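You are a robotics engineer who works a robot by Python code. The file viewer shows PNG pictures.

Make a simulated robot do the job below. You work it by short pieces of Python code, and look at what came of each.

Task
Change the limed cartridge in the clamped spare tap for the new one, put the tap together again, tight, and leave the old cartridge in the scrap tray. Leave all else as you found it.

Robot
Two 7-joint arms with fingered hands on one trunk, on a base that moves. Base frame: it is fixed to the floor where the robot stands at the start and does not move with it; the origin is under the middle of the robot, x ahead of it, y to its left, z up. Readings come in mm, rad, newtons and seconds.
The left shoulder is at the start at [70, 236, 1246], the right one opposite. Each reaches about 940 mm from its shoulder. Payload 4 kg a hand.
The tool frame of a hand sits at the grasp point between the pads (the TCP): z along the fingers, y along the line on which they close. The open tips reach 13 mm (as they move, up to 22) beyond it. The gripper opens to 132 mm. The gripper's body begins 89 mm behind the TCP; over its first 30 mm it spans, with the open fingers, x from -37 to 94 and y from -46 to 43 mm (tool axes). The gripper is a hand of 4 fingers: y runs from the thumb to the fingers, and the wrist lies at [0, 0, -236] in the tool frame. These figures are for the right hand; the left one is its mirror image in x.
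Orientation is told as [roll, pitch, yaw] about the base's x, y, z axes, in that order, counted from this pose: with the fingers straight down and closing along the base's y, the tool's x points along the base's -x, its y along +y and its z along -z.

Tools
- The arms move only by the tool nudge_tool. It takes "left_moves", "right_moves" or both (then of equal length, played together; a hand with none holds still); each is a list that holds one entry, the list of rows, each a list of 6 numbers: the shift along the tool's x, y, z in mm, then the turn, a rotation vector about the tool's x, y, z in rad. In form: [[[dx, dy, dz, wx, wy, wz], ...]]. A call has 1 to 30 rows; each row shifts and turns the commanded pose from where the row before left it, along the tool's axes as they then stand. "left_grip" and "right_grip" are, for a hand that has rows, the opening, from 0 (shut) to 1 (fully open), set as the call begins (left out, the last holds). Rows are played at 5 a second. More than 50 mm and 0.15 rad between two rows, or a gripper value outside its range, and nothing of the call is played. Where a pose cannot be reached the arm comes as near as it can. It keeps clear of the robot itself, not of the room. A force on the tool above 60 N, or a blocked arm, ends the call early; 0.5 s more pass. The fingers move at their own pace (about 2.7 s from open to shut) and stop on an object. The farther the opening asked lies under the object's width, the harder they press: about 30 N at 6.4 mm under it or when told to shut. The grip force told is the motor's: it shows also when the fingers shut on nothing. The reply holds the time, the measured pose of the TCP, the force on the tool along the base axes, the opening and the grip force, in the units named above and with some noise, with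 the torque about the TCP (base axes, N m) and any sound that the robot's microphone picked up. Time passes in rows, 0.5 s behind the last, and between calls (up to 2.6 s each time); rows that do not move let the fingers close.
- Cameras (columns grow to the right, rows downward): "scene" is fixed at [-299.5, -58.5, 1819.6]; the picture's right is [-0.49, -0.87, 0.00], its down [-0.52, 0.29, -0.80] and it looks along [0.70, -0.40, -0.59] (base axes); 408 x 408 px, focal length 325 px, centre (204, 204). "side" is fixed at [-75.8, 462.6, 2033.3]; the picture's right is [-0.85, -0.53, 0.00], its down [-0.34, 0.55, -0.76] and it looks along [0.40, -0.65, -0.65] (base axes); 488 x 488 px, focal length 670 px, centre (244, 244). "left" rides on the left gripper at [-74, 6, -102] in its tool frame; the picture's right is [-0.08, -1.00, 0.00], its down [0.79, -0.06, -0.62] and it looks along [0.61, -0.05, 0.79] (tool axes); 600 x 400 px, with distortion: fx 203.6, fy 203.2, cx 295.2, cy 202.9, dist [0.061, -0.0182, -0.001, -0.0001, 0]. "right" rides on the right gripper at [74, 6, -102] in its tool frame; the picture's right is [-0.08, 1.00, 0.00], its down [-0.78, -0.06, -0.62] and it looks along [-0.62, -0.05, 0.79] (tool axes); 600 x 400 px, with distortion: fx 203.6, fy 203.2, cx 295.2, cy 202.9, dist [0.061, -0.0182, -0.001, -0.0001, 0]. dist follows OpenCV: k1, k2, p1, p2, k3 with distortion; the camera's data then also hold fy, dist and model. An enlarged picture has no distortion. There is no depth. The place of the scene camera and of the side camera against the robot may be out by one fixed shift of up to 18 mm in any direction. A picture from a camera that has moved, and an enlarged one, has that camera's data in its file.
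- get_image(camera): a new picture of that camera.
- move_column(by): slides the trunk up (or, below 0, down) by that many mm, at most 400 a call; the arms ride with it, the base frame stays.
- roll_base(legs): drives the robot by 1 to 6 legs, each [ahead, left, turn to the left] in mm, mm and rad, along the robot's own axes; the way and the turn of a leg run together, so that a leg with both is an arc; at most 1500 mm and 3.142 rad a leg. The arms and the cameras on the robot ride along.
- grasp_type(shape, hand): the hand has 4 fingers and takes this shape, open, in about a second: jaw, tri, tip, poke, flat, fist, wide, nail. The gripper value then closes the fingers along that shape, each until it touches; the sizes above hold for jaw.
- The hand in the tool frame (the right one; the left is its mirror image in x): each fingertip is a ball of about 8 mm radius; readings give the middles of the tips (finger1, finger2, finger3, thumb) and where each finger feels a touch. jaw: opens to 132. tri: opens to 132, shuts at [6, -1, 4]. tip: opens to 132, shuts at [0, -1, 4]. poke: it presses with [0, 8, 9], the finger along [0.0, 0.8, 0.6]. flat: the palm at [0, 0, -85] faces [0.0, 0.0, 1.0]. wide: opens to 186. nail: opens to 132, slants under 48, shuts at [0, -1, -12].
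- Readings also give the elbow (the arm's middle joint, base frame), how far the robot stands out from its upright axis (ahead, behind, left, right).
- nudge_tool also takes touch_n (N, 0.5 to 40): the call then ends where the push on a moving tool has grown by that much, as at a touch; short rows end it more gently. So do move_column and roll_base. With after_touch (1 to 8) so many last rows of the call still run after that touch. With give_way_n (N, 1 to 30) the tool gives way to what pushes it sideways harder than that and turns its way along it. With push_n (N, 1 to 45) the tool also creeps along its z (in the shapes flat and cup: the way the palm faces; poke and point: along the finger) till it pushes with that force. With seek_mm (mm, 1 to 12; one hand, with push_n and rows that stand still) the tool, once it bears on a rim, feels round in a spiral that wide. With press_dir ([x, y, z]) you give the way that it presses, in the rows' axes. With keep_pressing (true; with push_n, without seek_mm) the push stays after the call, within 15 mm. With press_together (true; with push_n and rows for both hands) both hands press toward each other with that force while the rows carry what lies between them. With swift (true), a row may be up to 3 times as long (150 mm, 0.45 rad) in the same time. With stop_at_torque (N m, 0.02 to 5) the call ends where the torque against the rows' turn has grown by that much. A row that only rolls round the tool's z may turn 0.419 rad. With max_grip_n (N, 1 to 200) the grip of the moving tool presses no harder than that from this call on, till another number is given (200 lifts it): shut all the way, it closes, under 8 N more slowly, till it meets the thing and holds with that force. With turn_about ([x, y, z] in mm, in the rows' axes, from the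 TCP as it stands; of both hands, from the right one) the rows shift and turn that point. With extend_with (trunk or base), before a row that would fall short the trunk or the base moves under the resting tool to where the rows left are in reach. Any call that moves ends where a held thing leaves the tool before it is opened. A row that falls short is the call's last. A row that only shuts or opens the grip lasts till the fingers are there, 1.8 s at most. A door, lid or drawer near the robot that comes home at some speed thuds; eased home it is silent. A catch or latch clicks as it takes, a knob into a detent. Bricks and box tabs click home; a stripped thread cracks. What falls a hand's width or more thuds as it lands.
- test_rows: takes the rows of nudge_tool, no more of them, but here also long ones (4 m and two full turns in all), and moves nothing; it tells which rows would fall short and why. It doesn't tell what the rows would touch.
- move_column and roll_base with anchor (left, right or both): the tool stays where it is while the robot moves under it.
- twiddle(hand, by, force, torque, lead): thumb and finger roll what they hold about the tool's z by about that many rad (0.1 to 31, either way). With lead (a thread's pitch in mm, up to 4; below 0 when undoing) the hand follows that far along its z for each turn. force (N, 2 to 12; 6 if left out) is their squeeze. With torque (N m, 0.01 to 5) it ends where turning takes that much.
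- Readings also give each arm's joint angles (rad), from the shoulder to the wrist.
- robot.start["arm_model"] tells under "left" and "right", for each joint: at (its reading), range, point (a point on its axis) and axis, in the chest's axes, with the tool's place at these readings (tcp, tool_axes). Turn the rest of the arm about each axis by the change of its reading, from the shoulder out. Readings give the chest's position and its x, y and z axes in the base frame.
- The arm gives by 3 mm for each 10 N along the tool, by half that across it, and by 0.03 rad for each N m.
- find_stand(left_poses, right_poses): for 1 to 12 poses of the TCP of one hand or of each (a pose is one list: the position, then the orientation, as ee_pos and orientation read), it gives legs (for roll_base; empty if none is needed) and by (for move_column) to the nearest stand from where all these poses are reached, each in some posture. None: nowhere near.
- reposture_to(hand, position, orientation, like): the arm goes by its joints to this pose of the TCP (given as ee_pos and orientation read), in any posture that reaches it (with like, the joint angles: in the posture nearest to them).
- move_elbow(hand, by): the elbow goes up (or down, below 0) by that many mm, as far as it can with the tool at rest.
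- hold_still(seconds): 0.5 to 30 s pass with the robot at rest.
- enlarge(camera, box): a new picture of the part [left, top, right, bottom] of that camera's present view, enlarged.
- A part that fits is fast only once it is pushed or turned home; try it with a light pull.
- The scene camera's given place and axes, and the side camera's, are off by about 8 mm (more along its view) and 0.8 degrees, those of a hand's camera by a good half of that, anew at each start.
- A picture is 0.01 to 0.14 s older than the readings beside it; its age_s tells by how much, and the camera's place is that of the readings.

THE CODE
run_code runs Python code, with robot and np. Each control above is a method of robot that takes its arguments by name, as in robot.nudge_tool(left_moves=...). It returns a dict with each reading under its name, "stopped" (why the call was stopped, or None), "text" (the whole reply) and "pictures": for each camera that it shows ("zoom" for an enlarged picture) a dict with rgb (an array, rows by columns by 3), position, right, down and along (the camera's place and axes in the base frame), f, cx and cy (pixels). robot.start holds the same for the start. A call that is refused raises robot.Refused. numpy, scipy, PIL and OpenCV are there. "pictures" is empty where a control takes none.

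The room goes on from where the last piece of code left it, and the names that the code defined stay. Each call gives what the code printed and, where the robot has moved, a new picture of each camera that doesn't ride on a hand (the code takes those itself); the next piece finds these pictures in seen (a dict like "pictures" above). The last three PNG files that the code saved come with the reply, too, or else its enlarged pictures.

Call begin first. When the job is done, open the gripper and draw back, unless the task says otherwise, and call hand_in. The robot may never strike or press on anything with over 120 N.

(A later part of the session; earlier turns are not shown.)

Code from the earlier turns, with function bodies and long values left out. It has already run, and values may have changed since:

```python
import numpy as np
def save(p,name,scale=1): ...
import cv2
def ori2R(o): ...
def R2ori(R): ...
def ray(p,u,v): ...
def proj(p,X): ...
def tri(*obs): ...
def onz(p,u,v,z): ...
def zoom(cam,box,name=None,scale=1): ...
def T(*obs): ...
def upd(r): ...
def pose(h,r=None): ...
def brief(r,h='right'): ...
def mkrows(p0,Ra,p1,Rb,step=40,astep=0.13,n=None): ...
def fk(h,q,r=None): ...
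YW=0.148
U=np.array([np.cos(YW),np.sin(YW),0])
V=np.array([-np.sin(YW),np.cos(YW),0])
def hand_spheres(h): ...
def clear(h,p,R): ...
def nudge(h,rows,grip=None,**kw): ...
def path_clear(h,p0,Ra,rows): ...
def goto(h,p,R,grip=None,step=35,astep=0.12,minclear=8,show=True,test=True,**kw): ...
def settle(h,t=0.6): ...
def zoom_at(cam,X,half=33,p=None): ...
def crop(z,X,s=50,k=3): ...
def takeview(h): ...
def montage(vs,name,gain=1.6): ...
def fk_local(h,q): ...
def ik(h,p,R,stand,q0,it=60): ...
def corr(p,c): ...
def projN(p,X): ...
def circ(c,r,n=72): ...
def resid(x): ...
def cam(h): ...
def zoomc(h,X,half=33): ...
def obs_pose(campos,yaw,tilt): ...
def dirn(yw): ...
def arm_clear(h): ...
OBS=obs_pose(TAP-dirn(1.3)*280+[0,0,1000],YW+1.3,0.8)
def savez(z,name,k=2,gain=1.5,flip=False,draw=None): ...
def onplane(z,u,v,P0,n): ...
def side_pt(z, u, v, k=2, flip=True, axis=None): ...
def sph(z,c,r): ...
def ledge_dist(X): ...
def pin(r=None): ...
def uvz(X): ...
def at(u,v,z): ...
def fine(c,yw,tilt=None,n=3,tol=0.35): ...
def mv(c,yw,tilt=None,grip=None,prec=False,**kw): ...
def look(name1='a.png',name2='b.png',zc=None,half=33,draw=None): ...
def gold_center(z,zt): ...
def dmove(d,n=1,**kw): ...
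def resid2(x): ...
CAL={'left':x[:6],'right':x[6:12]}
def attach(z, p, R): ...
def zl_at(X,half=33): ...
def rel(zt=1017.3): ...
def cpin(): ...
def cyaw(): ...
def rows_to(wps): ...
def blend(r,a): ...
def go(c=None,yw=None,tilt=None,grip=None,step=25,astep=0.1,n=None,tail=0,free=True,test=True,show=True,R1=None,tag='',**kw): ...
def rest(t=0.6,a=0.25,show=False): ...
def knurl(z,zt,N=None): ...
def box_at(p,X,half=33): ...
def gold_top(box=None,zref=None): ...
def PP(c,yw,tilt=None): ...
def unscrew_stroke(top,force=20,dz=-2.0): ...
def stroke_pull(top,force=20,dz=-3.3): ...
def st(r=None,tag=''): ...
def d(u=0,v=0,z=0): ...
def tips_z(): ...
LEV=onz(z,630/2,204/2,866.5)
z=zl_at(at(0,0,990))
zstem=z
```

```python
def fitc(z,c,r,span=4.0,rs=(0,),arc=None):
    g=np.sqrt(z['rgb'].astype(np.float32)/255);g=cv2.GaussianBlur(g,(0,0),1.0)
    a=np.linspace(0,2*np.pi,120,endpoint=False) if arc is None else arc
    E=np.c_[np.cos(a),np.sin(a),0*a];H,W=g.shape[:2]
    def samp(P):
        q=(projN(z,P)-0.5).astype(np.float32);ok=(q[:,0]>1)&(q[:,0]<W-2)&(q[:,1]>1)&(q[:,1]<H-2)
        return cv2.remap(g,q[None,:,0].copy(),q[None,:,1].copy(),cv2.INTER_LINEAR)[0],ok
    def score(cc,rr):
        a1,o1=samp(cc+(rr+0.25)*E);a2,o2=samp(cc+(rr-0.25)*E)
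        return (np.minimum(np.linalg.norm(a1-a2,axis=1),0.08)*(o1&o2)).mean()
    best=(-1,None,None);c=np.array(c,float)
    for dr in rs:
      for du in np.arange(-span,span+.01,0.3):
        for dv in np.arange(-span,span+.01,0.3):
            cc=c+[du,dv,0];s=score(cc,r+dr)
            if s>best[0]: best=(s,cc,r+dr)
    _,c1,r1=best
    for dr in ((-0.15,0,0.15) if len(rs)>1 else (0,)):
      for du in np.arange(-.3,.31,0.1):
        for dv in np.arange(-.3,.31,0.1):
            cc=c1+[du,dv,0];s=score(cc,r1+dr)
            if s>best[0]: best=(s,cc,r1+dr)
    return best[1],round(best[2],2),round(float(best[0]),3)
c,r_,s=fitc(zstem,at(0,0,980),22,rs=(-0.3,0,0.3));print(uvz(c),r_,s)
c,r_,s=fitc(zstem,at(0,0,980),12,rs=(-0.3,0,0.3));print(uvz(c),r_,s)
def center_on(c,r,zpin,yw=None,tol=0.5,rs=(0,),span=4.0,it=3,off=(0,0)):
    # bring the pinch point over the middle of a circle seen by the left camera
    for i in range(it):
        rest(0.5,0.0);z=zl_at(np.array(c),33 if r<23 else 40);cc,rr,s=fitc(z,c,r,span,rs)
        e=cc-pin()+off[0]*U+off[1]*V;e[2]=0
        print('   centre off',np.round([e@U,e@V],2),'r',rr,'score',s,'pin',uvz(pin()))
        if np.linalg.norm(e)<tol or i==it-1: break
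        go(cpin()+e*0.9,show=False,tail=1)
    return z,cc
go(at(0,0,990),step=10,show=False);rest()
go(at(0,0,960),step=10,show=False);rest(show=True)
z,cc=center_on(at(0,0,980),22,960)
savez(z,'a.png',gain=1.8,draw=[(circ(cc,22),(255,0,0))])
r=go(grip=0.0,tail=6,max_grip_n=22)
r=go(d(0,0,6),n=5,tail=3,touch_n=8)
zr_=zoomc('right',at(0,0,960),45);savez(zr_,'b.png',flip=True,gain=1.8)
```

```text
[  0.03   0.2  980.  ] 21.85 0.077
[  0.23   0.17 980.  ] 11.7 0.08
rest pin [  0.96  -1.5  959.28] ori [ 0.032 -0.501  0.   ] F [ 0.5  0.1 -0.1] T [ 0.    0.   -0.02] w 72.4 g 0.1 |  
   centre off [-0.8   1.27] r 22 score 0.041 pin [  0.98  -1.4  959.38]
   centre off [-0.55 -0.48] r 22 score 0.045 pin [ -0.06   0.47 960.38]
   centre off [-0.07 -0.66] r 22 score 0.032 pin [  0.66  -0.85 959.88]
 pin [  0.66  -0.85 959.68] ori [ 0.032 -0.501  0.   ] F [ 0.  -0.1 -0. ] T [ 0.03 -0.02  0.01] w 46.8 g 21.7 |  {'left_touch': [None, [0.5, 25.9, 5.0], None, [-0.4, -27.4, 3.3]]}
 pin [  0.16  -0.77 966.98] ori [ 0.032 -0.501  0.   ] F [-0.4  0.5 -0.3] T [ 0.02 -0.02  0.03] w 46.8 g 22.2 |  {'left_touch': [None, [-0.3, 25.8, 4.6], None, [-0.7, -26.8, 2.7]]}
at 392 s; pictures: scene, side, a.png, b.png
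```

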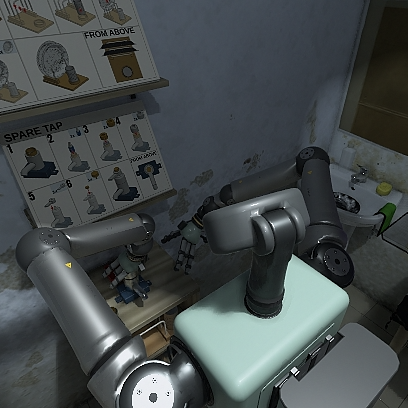

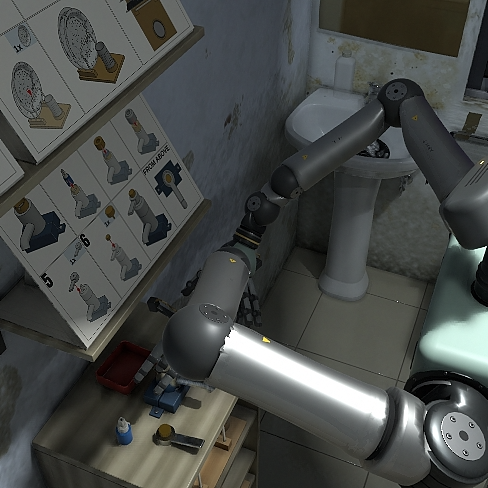

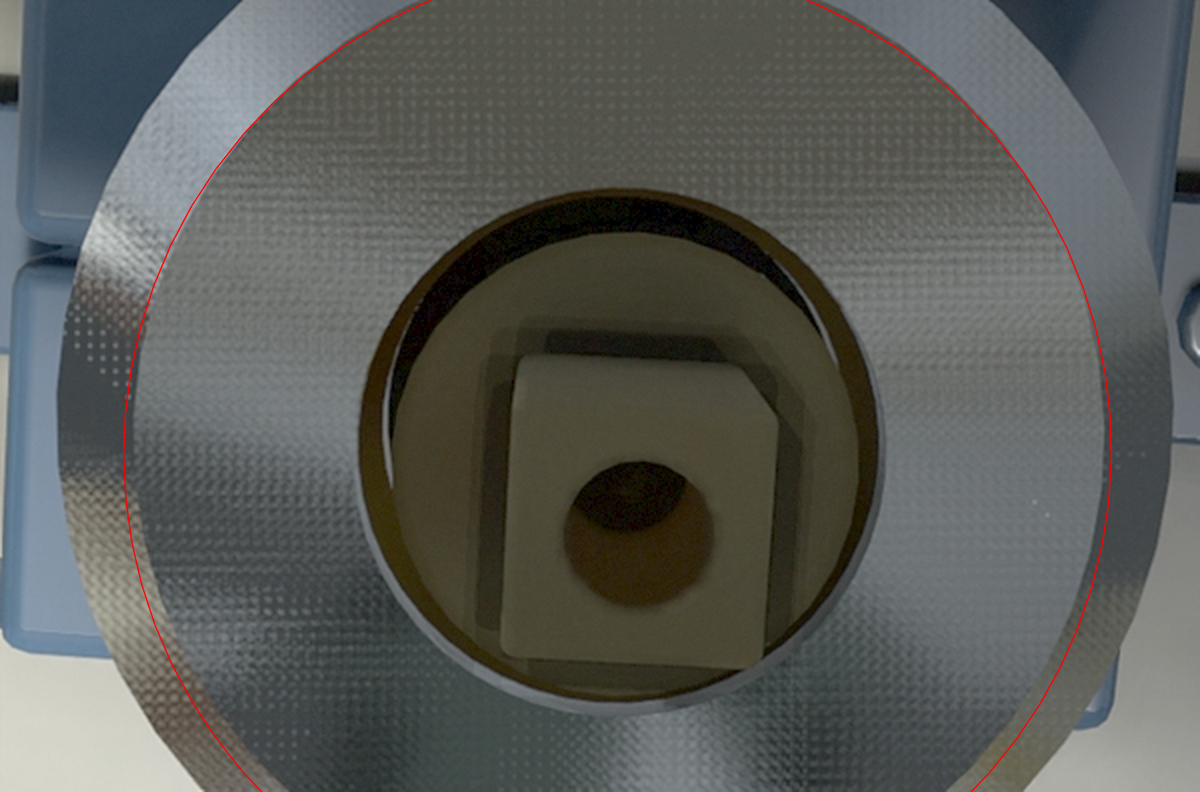

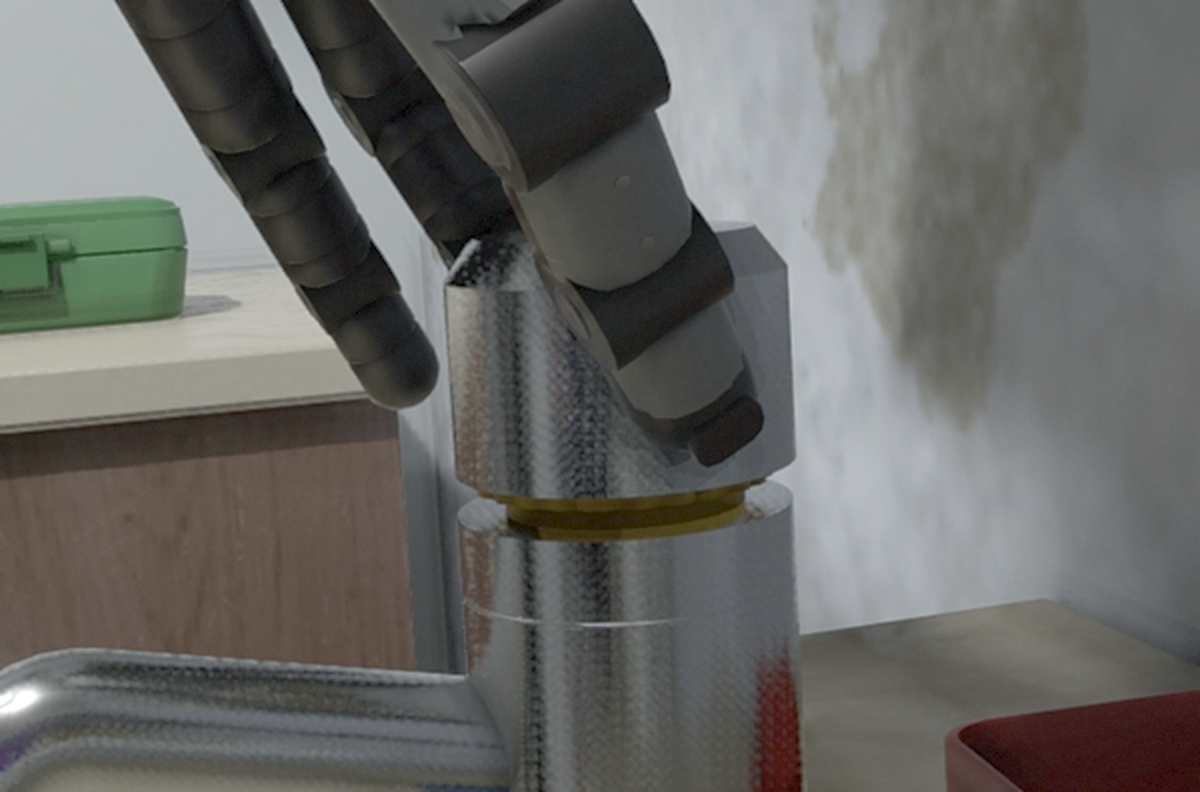

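```python
print('body top',side_pt(zr_,458,517),side_pt(zr_,793,497),'shroud bottom',side_pt(zr_,456,477),side_pt(zr_,796,457))
r=go(d(0,0,60),n=20,tail=2,touch_n=6)
zr_=zoomc('right',at(0,0,985),45);savez(zr_,'a.png',flip=True,gain=1.8);zN=zr_
```

```text
body top [-27.6 941.7] [ 25.7 941.6] shroud bottom [-27.5 948.2] [ 26.5 948.1]
 pin [   0.9    -0.57 1025.98] ori [ 0.034 -0.501  0.   ] F [ 0.1 -0.3 -0.5] T [-0.02  0.    0.  ] w 46.8 g 22.2 |  {'left_touch': [None, [0.0, 26.6, 4.5], None, [0.2, -27.3, 2.6]]}
at 397 s; pictures: scene, side, a.png
```

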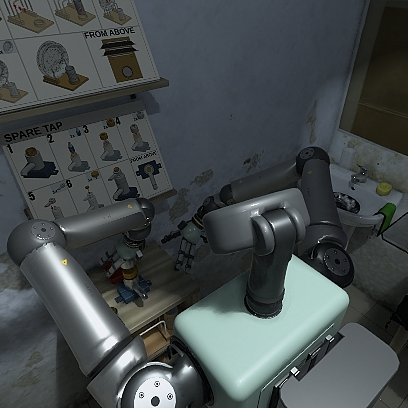

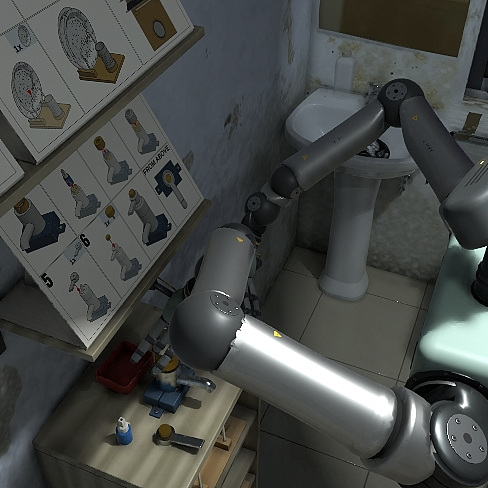

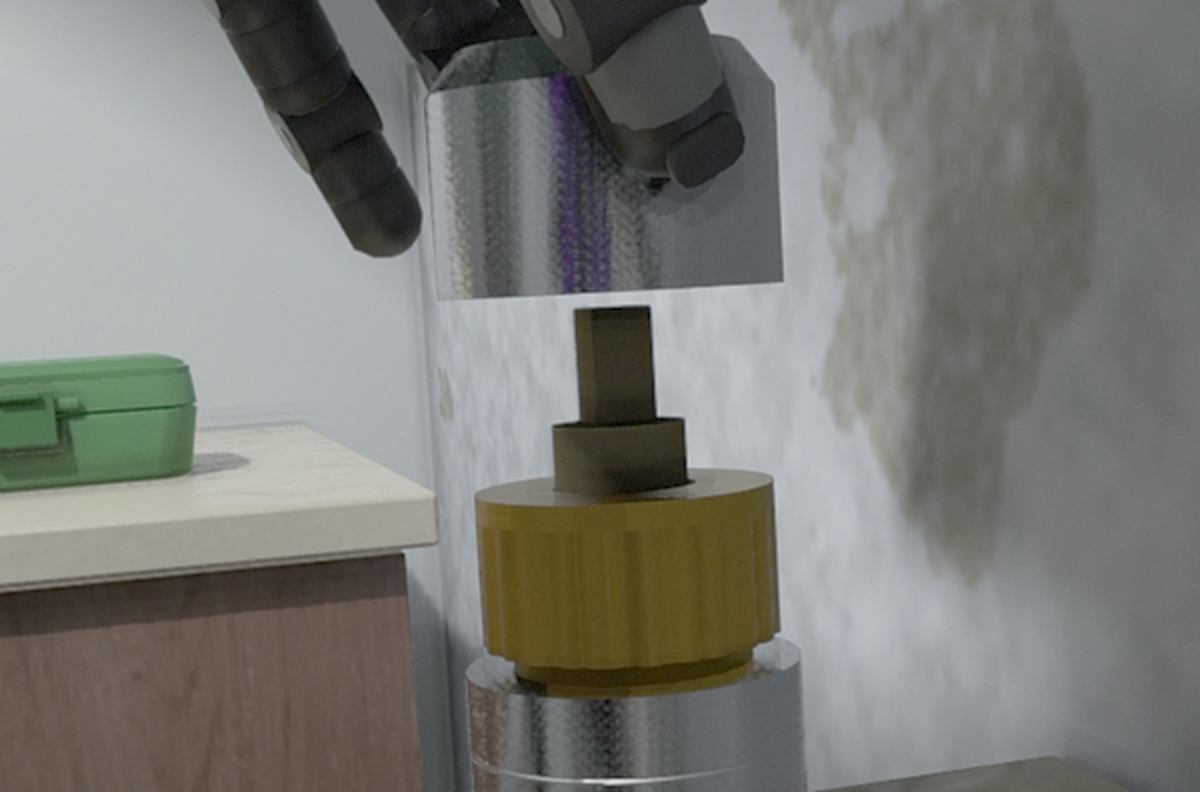

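```python
for n,uv in dict(shBL=(437,299),shBR=(784,281),shSL=(425,97),shSR=(776,85),stemTL=(574,309),stemTR=(650,306),neckTL=(552,426),neckTR=(685,420),nutTL=(475,496),nutTR=(774,478),nutBL=(483,645),nutBR=(780,625),colL=(513,672),colR=(753,660),bodyL=(466,675),bodyR=(801,652)).items(): print(n,side_pt(zN,*uv))
r=go(d(0,0,5),n=2,tail=2)
zr_=zoomc('right',at(0,0,985),45);savez(zr_,'a.png',flip=True,gain=1.8)
print(r['left_fingertips'])
z=zl_at(pin(),55);savez(z,'b.png',gain=1.8)
```

```text
shBL [ -28.2 1001. ]
shBR [  25.8 1000.8]
shSL [ -27.9 1031.8]
shSR [  26.  1030.9]
stemTL [ -7.1 998.3]
stemTR [  4.7 998.1]
neckTL [-11.7 980.2]
neckTR [  9.2 980. ]
nutTL [-24.4 969.9]
nutTR [ 22.7 970. ]
nutBL [-24.7 946.1]
nutBR [ 22.5 946.5]
colL [-20.3 941.5]
colR [ 18.  941.1]
bodyL [-27.7 941.5]
bodyR [ 25.7 941.9]
 pin [   1.15   -0.92 1031.18] ori [ 0.032 -0.501  0.   ] F [-0.5 -0.1  0. ] T [ 0.02 -0.01  0.  ] w 46.8 g 22.0 |  {'left_touch': [None, [0.1, 26.2, 5.0], None, [-0.4, -27.5, 3.1]]}
[[-23.2, 81.3, 2.0], [-0.3, 30.9, 4.5], [22.8, 77.0, 3.3], [0.3, -33.3, 2.5]]
at 398 s; pictures: scene, side, a.png, b.png
```

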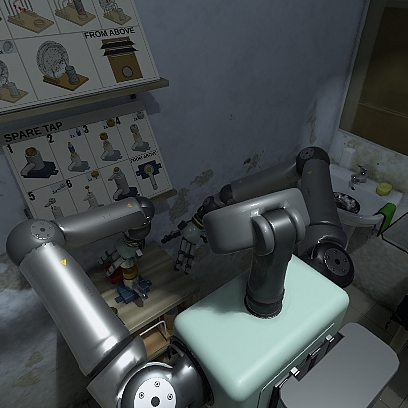

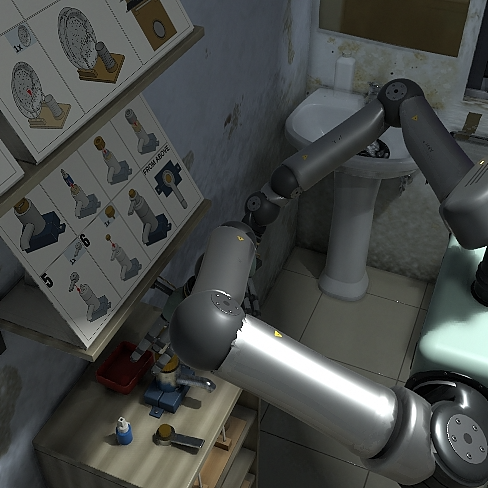

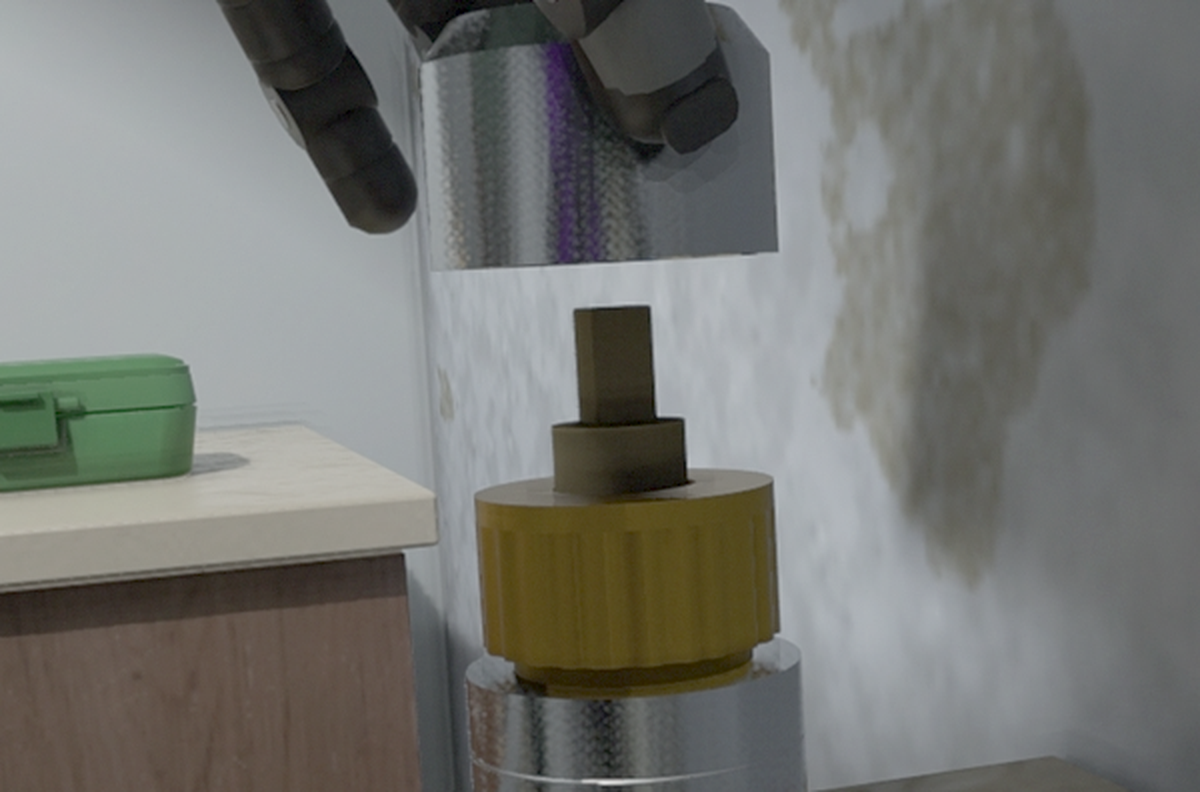

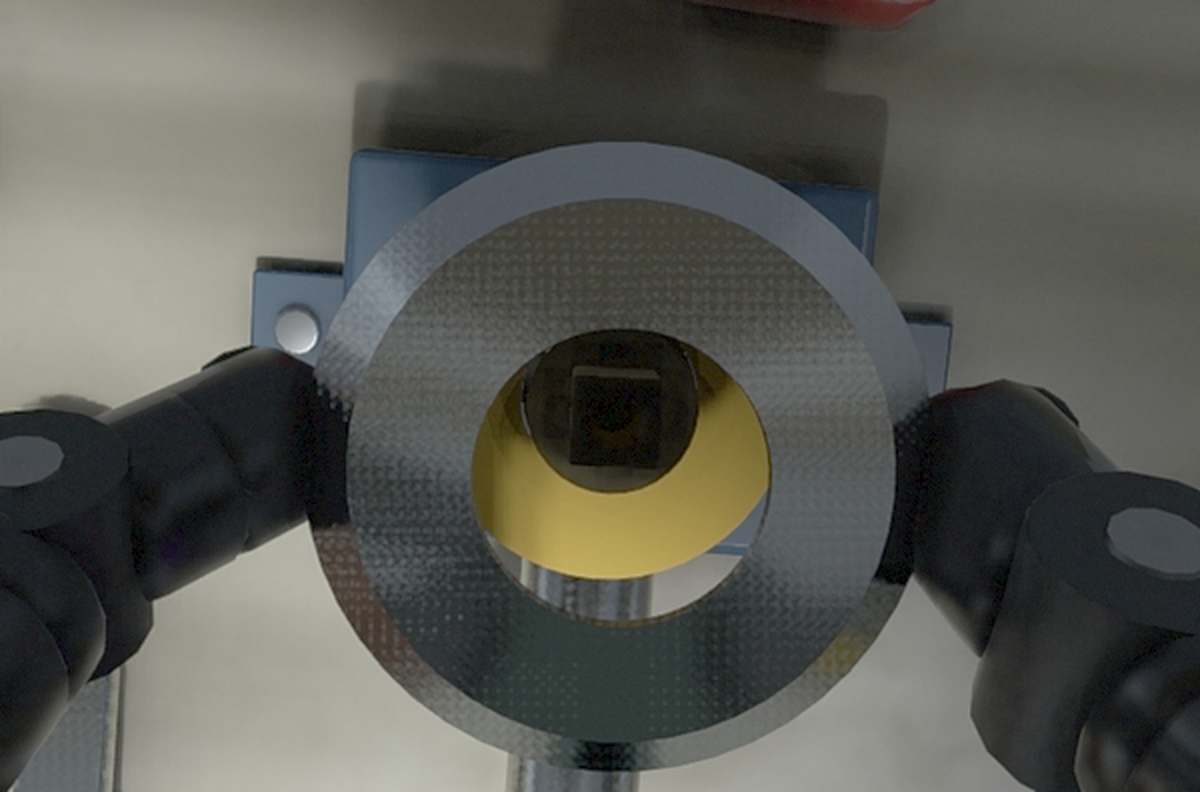

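```python
go(at(-65,0,1031),step=20)
goto('right',OBS[0]-dirn(1.3)*130+[0,0,0],OBS[1])
go(at(-55,-140,1020),0.3,step=25)
go(at(-55,-140,890),0.3,step=15);rest(show=True)
savez(attach(robot.get_image(camera='left')['pictures']['left'],*pose('left')),'a.png')
zr_=zoomc('right',pin(),80);savez(zr_,'b.png',flip=True,gain=1.8)
```

```text
pin [ -65.37    0.41 1030.68] ori [ 0.031 -0.503  0.002] F [ 0.2 -0.4 -0.1] T [-0.02 -0.03  0.  ] w 46.8 g 22.0 |  {'left_touch': [None, [-0.2, 25.8, 5.1], None, [0.2, -27.2, 3.1]]}
t: 400.5 | ee_pos: [490.2, -493.0, 982.8] | orientation: [0.0, -0.803, 1.448] | force: [0.0, 0.8, -0.1] | ft_torque: [0.01, -0.01, 0.03] | width: 131.7 | grasp_force: 0.1 | stopped: None
    right joints allow a turn about the tool's z of : [3.491, -2.967]
 pin [ -54.63 -136.27 1020.18] ori [ 0.025 -0.503  0.297] F [ 0.3 -0.  -1.7] T [-0.01  0.01  0.01] w 46.8 g 22.1 |  {'left_touch': [None, [0.0, 25.9, 4.5], None, [0.5, -27.5, 2.3]]}
 pin [ -53.71 -139.42  890.48] ori [ 0.03  -0.501  0.301] F [-0.3  0.1 -1.4] T [-0.02  0.   -0.02] w 46.8 g 21.5 |  {'left_touch': [None, [-0.9, 25.8, 4.5], None, [0.6, -27.5, 3.8]]}
rest pin [ -53.89 -139.29  890.68] ori [ 0.03  -0.501  0.301] F [-0.2 -0.  -0.4] T [-0.02  0.02  0.01] w 46.8 g 21.7 |  {'left_touch': [None, [-0.1, 26.2, 4.4], None, [0.0, -26.9, 2.9]]}
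at 405 s; pictures: scene, side, a.png, b.png
```

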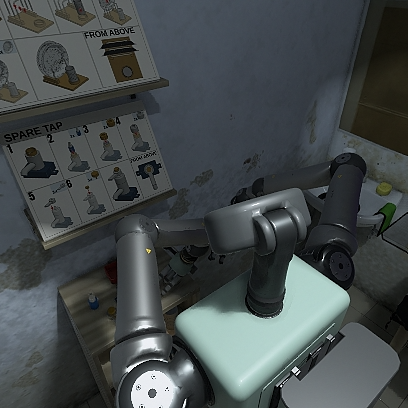

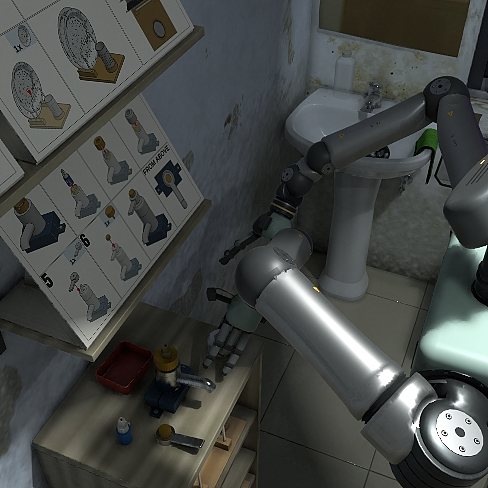

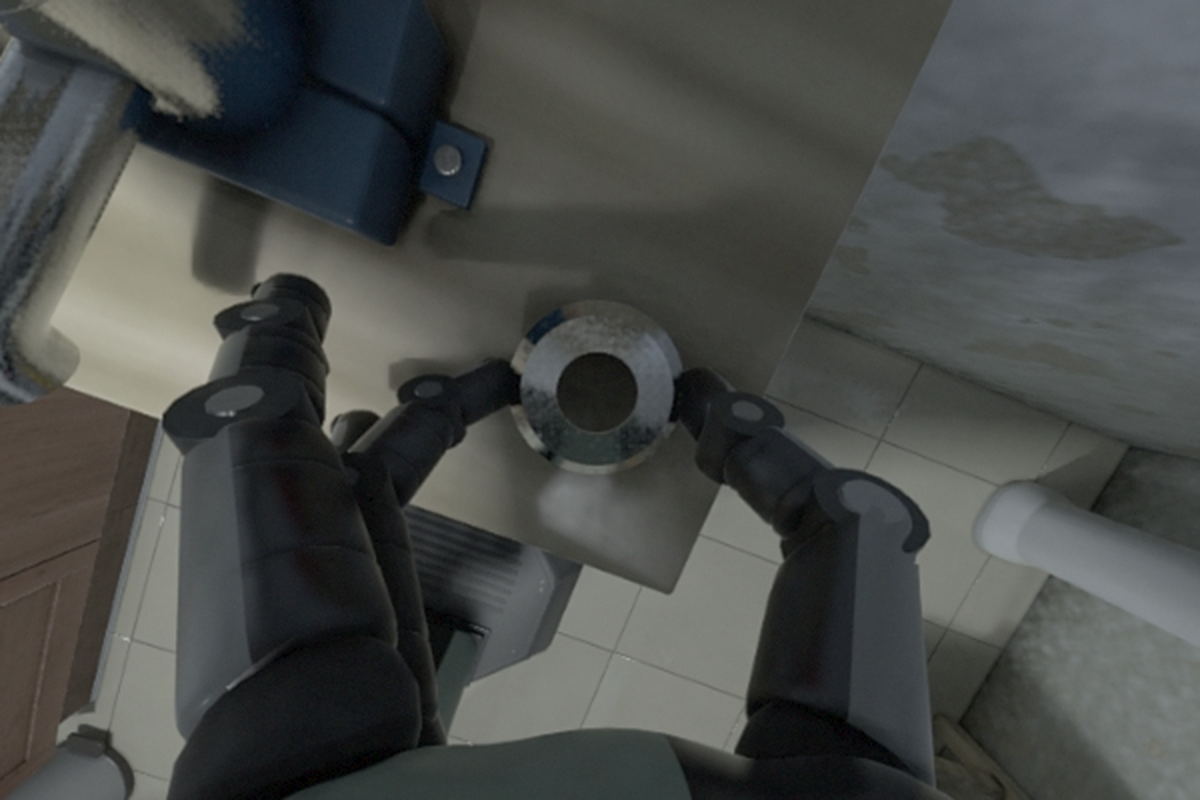

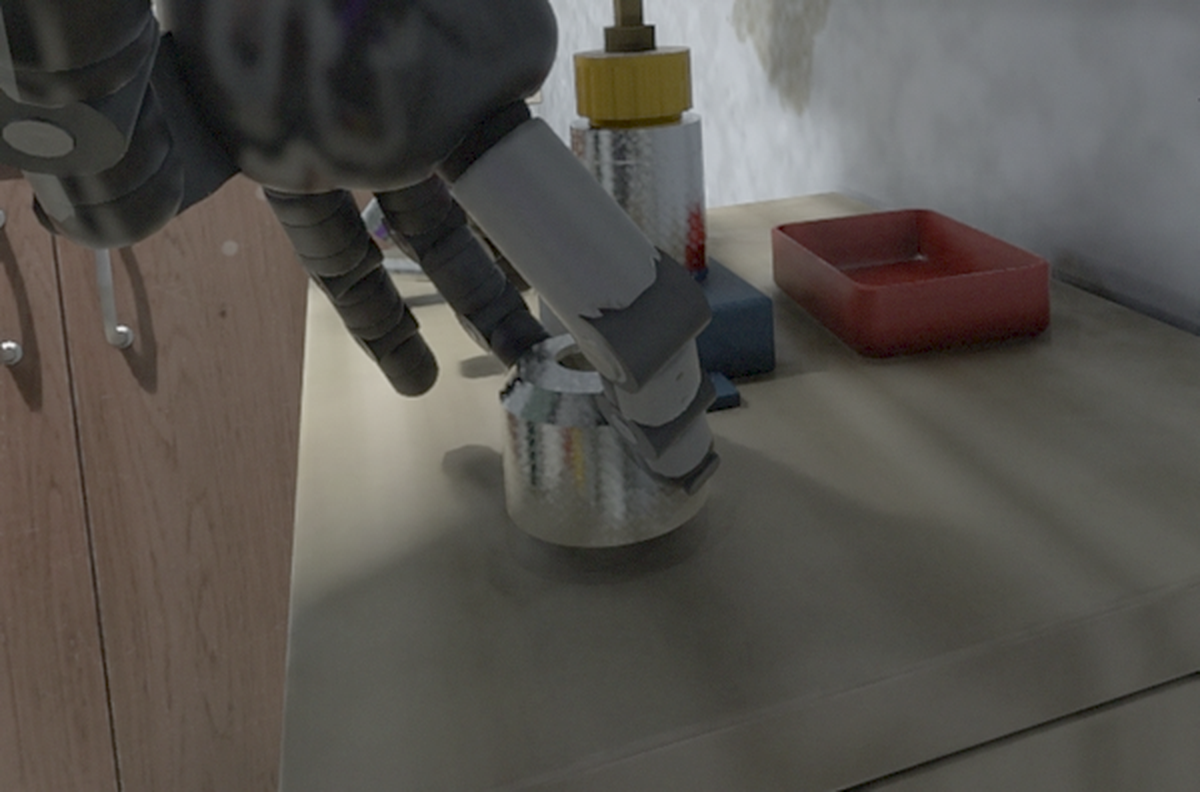

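```python
r=go(d(0,0,-25),n=25,touch_n=2.5)
rest(0.6,a=0.5,show=True)
go(grip=0.42,tail=3);go(grip=0.52,tail=3)
go(d(0,0,50),step=10);rest(show=True)
z=zl_at(at(-55,-140,886),45);SHR,r_,s=fitc(z,at(-55,-140,886.4),21.85,5);print('shroud',uvz(SHR),s);savez(z,'a.png',draw=[(circ(SHR,21.85),(255,0,0))])
go(at(-55,-140,1020),0.3,step=25)
go(at(-8,0,1020),0.0,step=25)
goto('right',OBS[0]+[0,0,-12],OBS[1]);rest(show=True)
z=zl_at(at(0,0,970));savez(z,'b.png',gain=1.8)
zr_=zoomc('right',at(0,0,965),33);savez(zr_,'c.png',flip=True,gain=1.8)
```

```text
pin [ -53.48 -139.97  873.18] ori [ 0.028 -0.501  0.3  ] F [0.  0.3 0.4] T [-0.03 -0.01  0.02] w 46.8 g 21.7 | stopped in row 19 (left hand): the force on the tool changed by as much as was asked; the  {'left_touch': [None, [0.4, 25.4, 4.2], None, [0.0, -27.1, 3.2]]}
rest pin [ -53.48 -139.97  873.18] ori [ 0.028 -0.501  0.3  ] F [-0.1 -0.   0.7] T [-0.04 -0.01  0.02] w 46.8 g 21.8 |  {'left_touch': [None, [-0.1, 26.3, 5.0], None, [-0.7, -26.6, 3.1]]}
 pin [ -53.39 -139.97  872.98] ori [ 0.031 -0.502  0.301] F [ 0.1 -0.2  0.2] T [ 0.03 -0.02  0.  ] w 56.0 g 0.1 |  
 pin [ -53.39 -139.97  872.98] ori [ 0.031 -0.502  0.301] F [-0.2  0.   0. ] T [-0.04  0.02  0.03] w 68.0 g 0.0 |  
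 pin [ -55.61 -139.95  924.18] ori [ 0.029 -0.5    0.302] F [-0.5 -0.8 -0.5] T [ 0.03 -0.01  0.02] w 68.0 g 0.0 |  
rest pin [ -55.59 -139.74  924.18] ori [ 0.032 -0.499  0.302] F [-0.2  0.2 -0.3] T [-0.02  0.01  0.  ] w 68.0 g 0.1 |  
shroud [ -54.51 -140.78  886.4 ] 0.067
 pin [ -57.27 -139.6  1020.68] ori [ 0.029 -0.501  0.301] F [-0.5 -0.   0.8] T [-0.02 -0.05  0.01] w 68.0 g 0.1 |  
 pin [  -8.99   -0.23 1020.96] ori [ 0.031 -0.494 -0.002] F [0.1 0.5 0.8] T [0.01 0.01 0.03] w 68.0 g 0.1 |  
t: 419.3 | ee_pos: [502.6, -362.6, 967.1] | orientation: [0.001, -0.802, 1.449] | force: [-0.1, -0.1, -0.3] | ft_torque: [0.01, 0.04, -0.02] | width: 131.7 | grasp_force: 0.0 | stopped: None
    right joints allow a turn about the tool's z of : [3.142, -2.967]
rest pin [  -9.34   -0.57 1020.66] ori [ 0.033 -0.494  0.   ] F [ 0.2 -0.2 -0.1] T [0.01 0.02 0.01] w 68.0 g 0.0 |
at 420 s; pictures: scene, side, a.png, b.png, c.png
```

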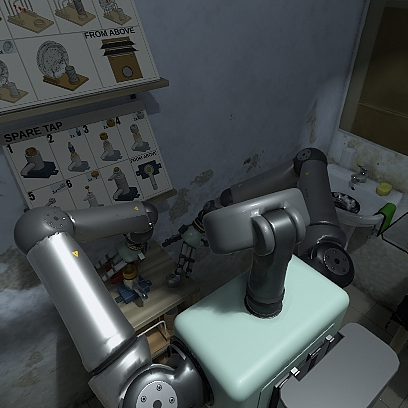

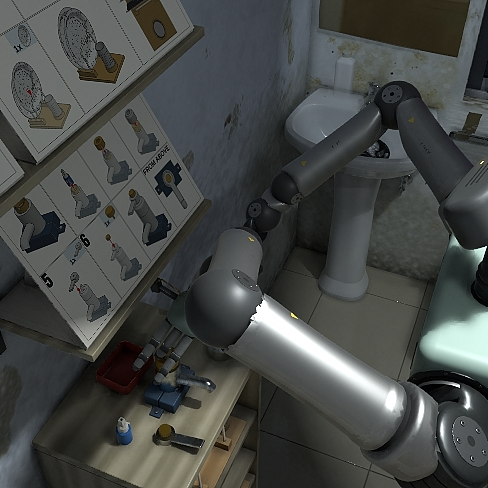

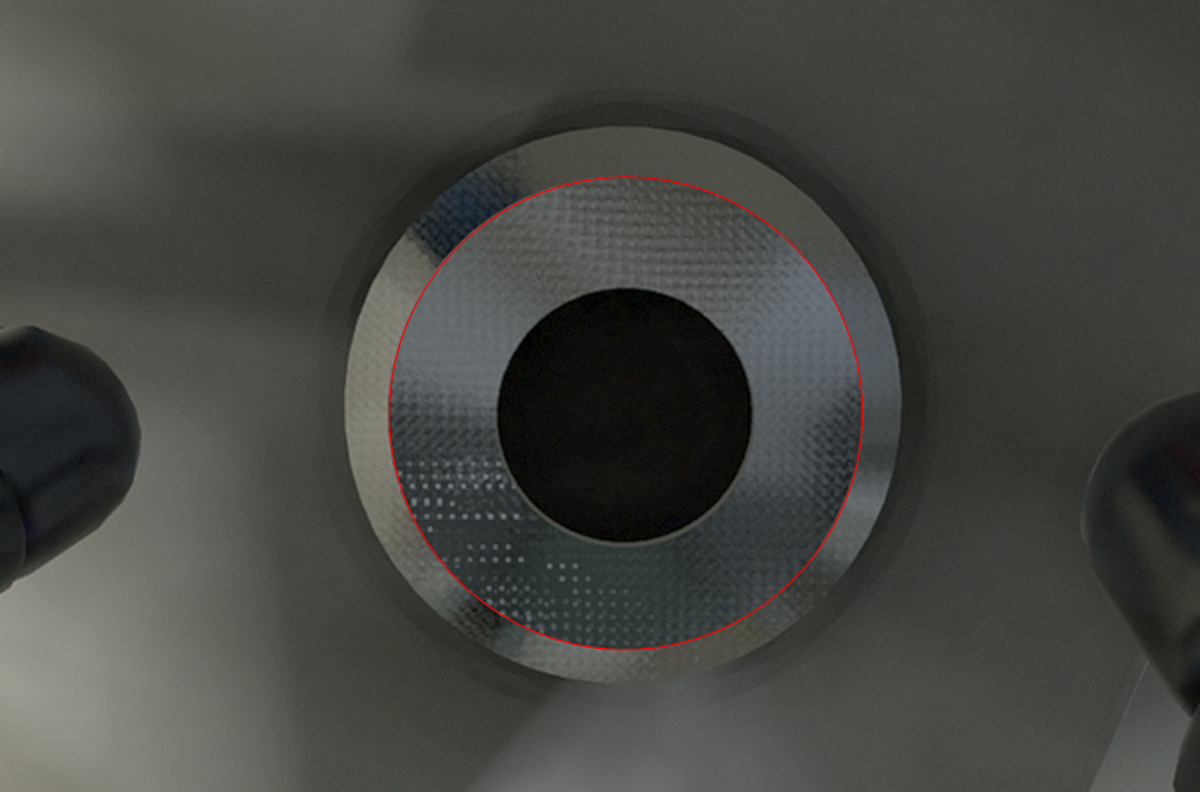

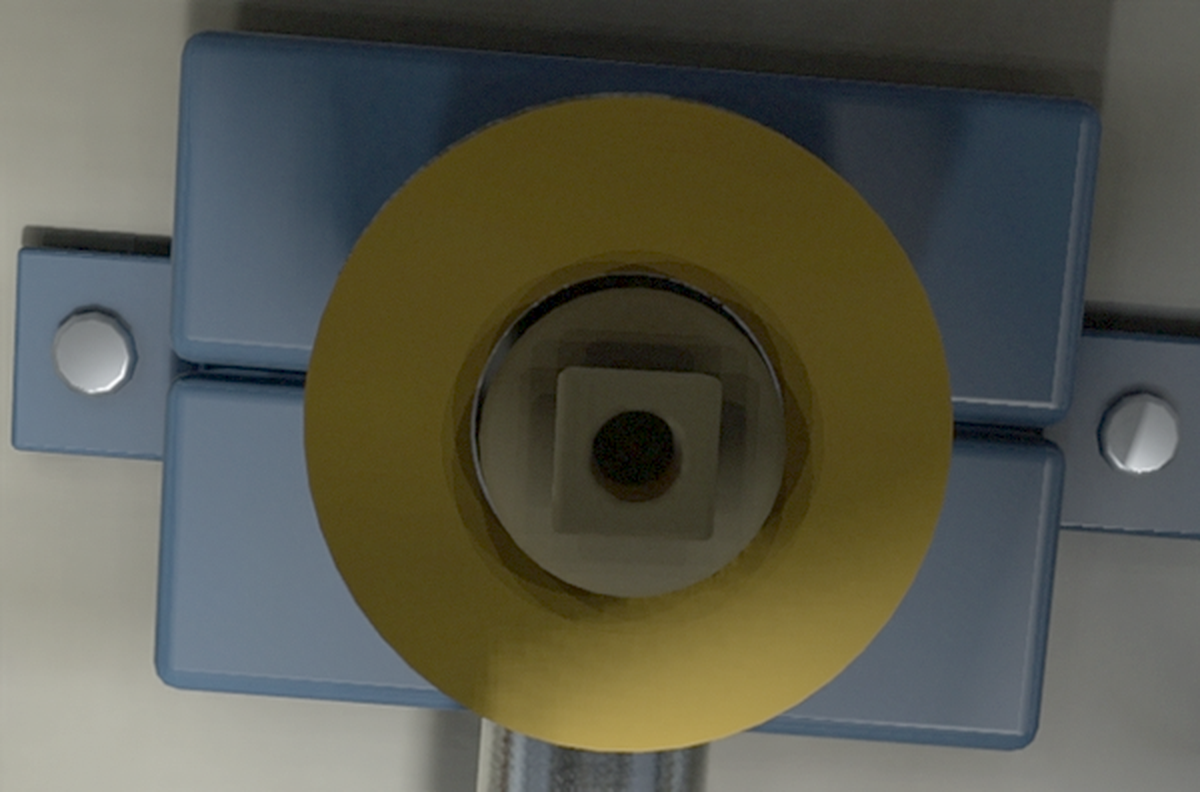

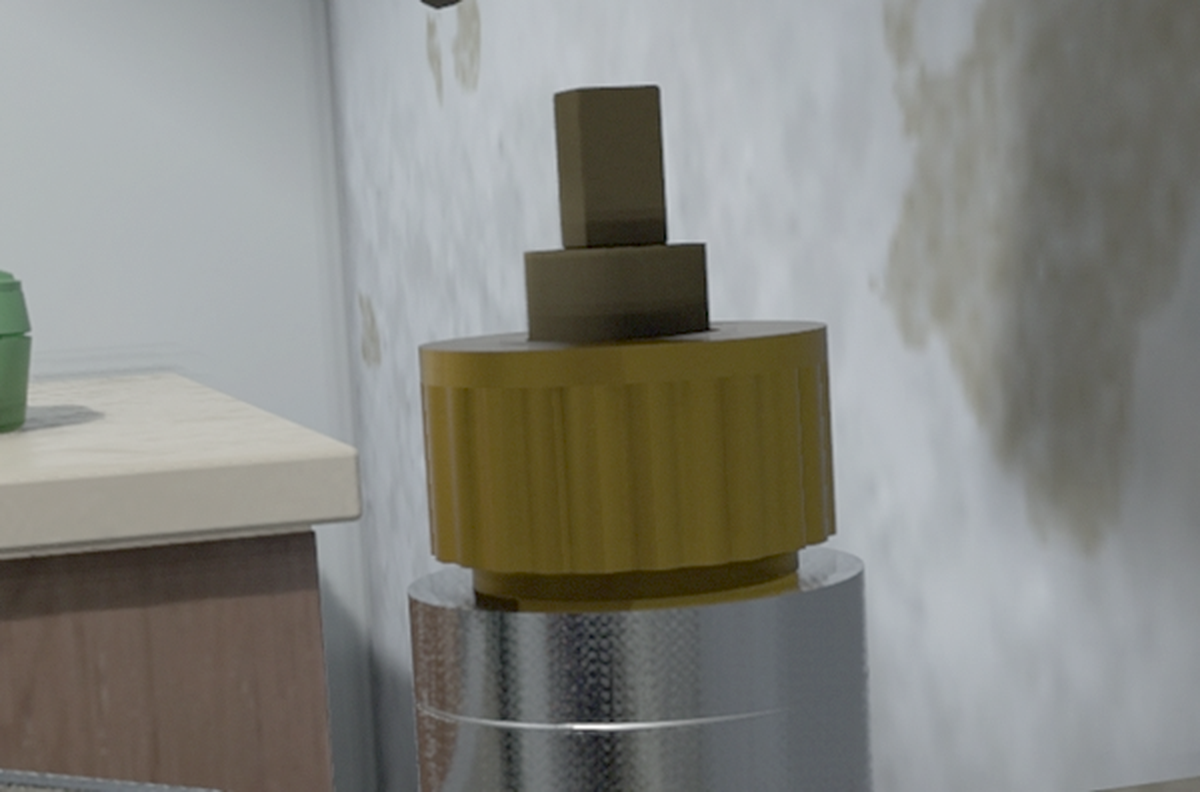

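```python
pf=robot.get_image(camera='right')['pictures']['right']
BOXN=box_at(pf,at(0,0,965));ZN=corr(zoom('right',BOXN),CAL['right']);NUT0=zoom('right',BOXN)
def nut_top(): return gold_top(BOXN,ZN)
print('nut top',nut_top())
TILT=0.55;ROLL=0.04
go(at(0,0,1000),-0.7,grip=0.48,show=False);rest()
go(at(0,0,960),-0.7,step=10,show=False);rest()
z,cc=center_on(at(0,0,970),23.5,960)
savez(z,'a.png',gain=1.8,draw=[(circ(cc,23.5),(255,0,0))])
print('nut top',nut_top())
r=go(grip=0.0,tail=6,max_grip_n=200)
c0=cpin()
for yw in np.arange(-0.67,-0.39,0.03):
    r=go(c0,float(yw),n=2,tail=2,stop_at_torque=1.0,show=False)
    print(round(yw,2),round(r['left_orientation'][2]-YW,3),r['left_ft_torque'],r.get('left_mean force'),r['left_width'],r['left_grasp_force'],r['stopped'])
z=zoom('right',BOXN);savez(z,'b.png',flip=True,gain=1.8)
z=zl_at(pin(),40);savez(z,'c.png',gain=1.8)
```

```text
nut top 969.7
   centre off [ 0.44 -1.43] r 23.5 score 0.069 pin [ -0.43   0.82 960.8 ]
   centre off [ 0.14 -0.07] r 23.5 score 0.069 pin [  0.91  -0.39 958.9 ]
nut top 969.6
 pin [  0.95  -0.79 958.49] ori [ 0.041 -0.549 -0.699] F [ 0.1 -0.5  0.1] T [0.   0.   0.02] w 41.0 g 29.5 |  {'left_touch': [None, [0.0, 23.7, 4.0], None, [-0.1, -23.2, 3.1]]}
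-0.67 -0.673 [-0.04, -0.02, -0.18] [-1.12, -0.3, -0.29] 41.1 29.2 None
-0.64 -0.647 [0.0, 0.0, -0.18] [-2.37, -1.34, 0.22] 41.1 29.7 None
-0.61 -0.614 [0.0, 0.04, -0.16] [-2.35, 0.25, 0.15] 41.1 30.0 None
-0.58 -0.586 [0.01, -0.03, -0.15] [-0.9, 0.11, -0.14] 41.1 30.3 None
-0.55 -0.553 [0.0, 0.0, -0.16] [-2.7, -1.86, 0.27] 41.1 30.2 None
-0.52 -0.526 [-0.02, -0.06, -0.13] [-2.55, -1.7, -0.07] 41.1 29.9 None
-0.49 -0.496 [0.03, 0.02, -0.13] [-1.64, -1.06, -0.11] 41.1 30.1 None
-0.46 -0.463 [-0.01, 0.0, -0.11] [-2.52, -0.57, -0.02] 41.1 29.7 None
-0.43 -0.433 [-0.01, -0.02, -0.12] [-1.1, -0.68, 0.08] 41.1 30.0 None
-0.4 -0.408 [0.01, 0.02, -0.1] [-1.26, -0.69, 0.36] 41.1 29.8 None
at 438 s; pictures: scene, side, a.png, b.png, c.png
```

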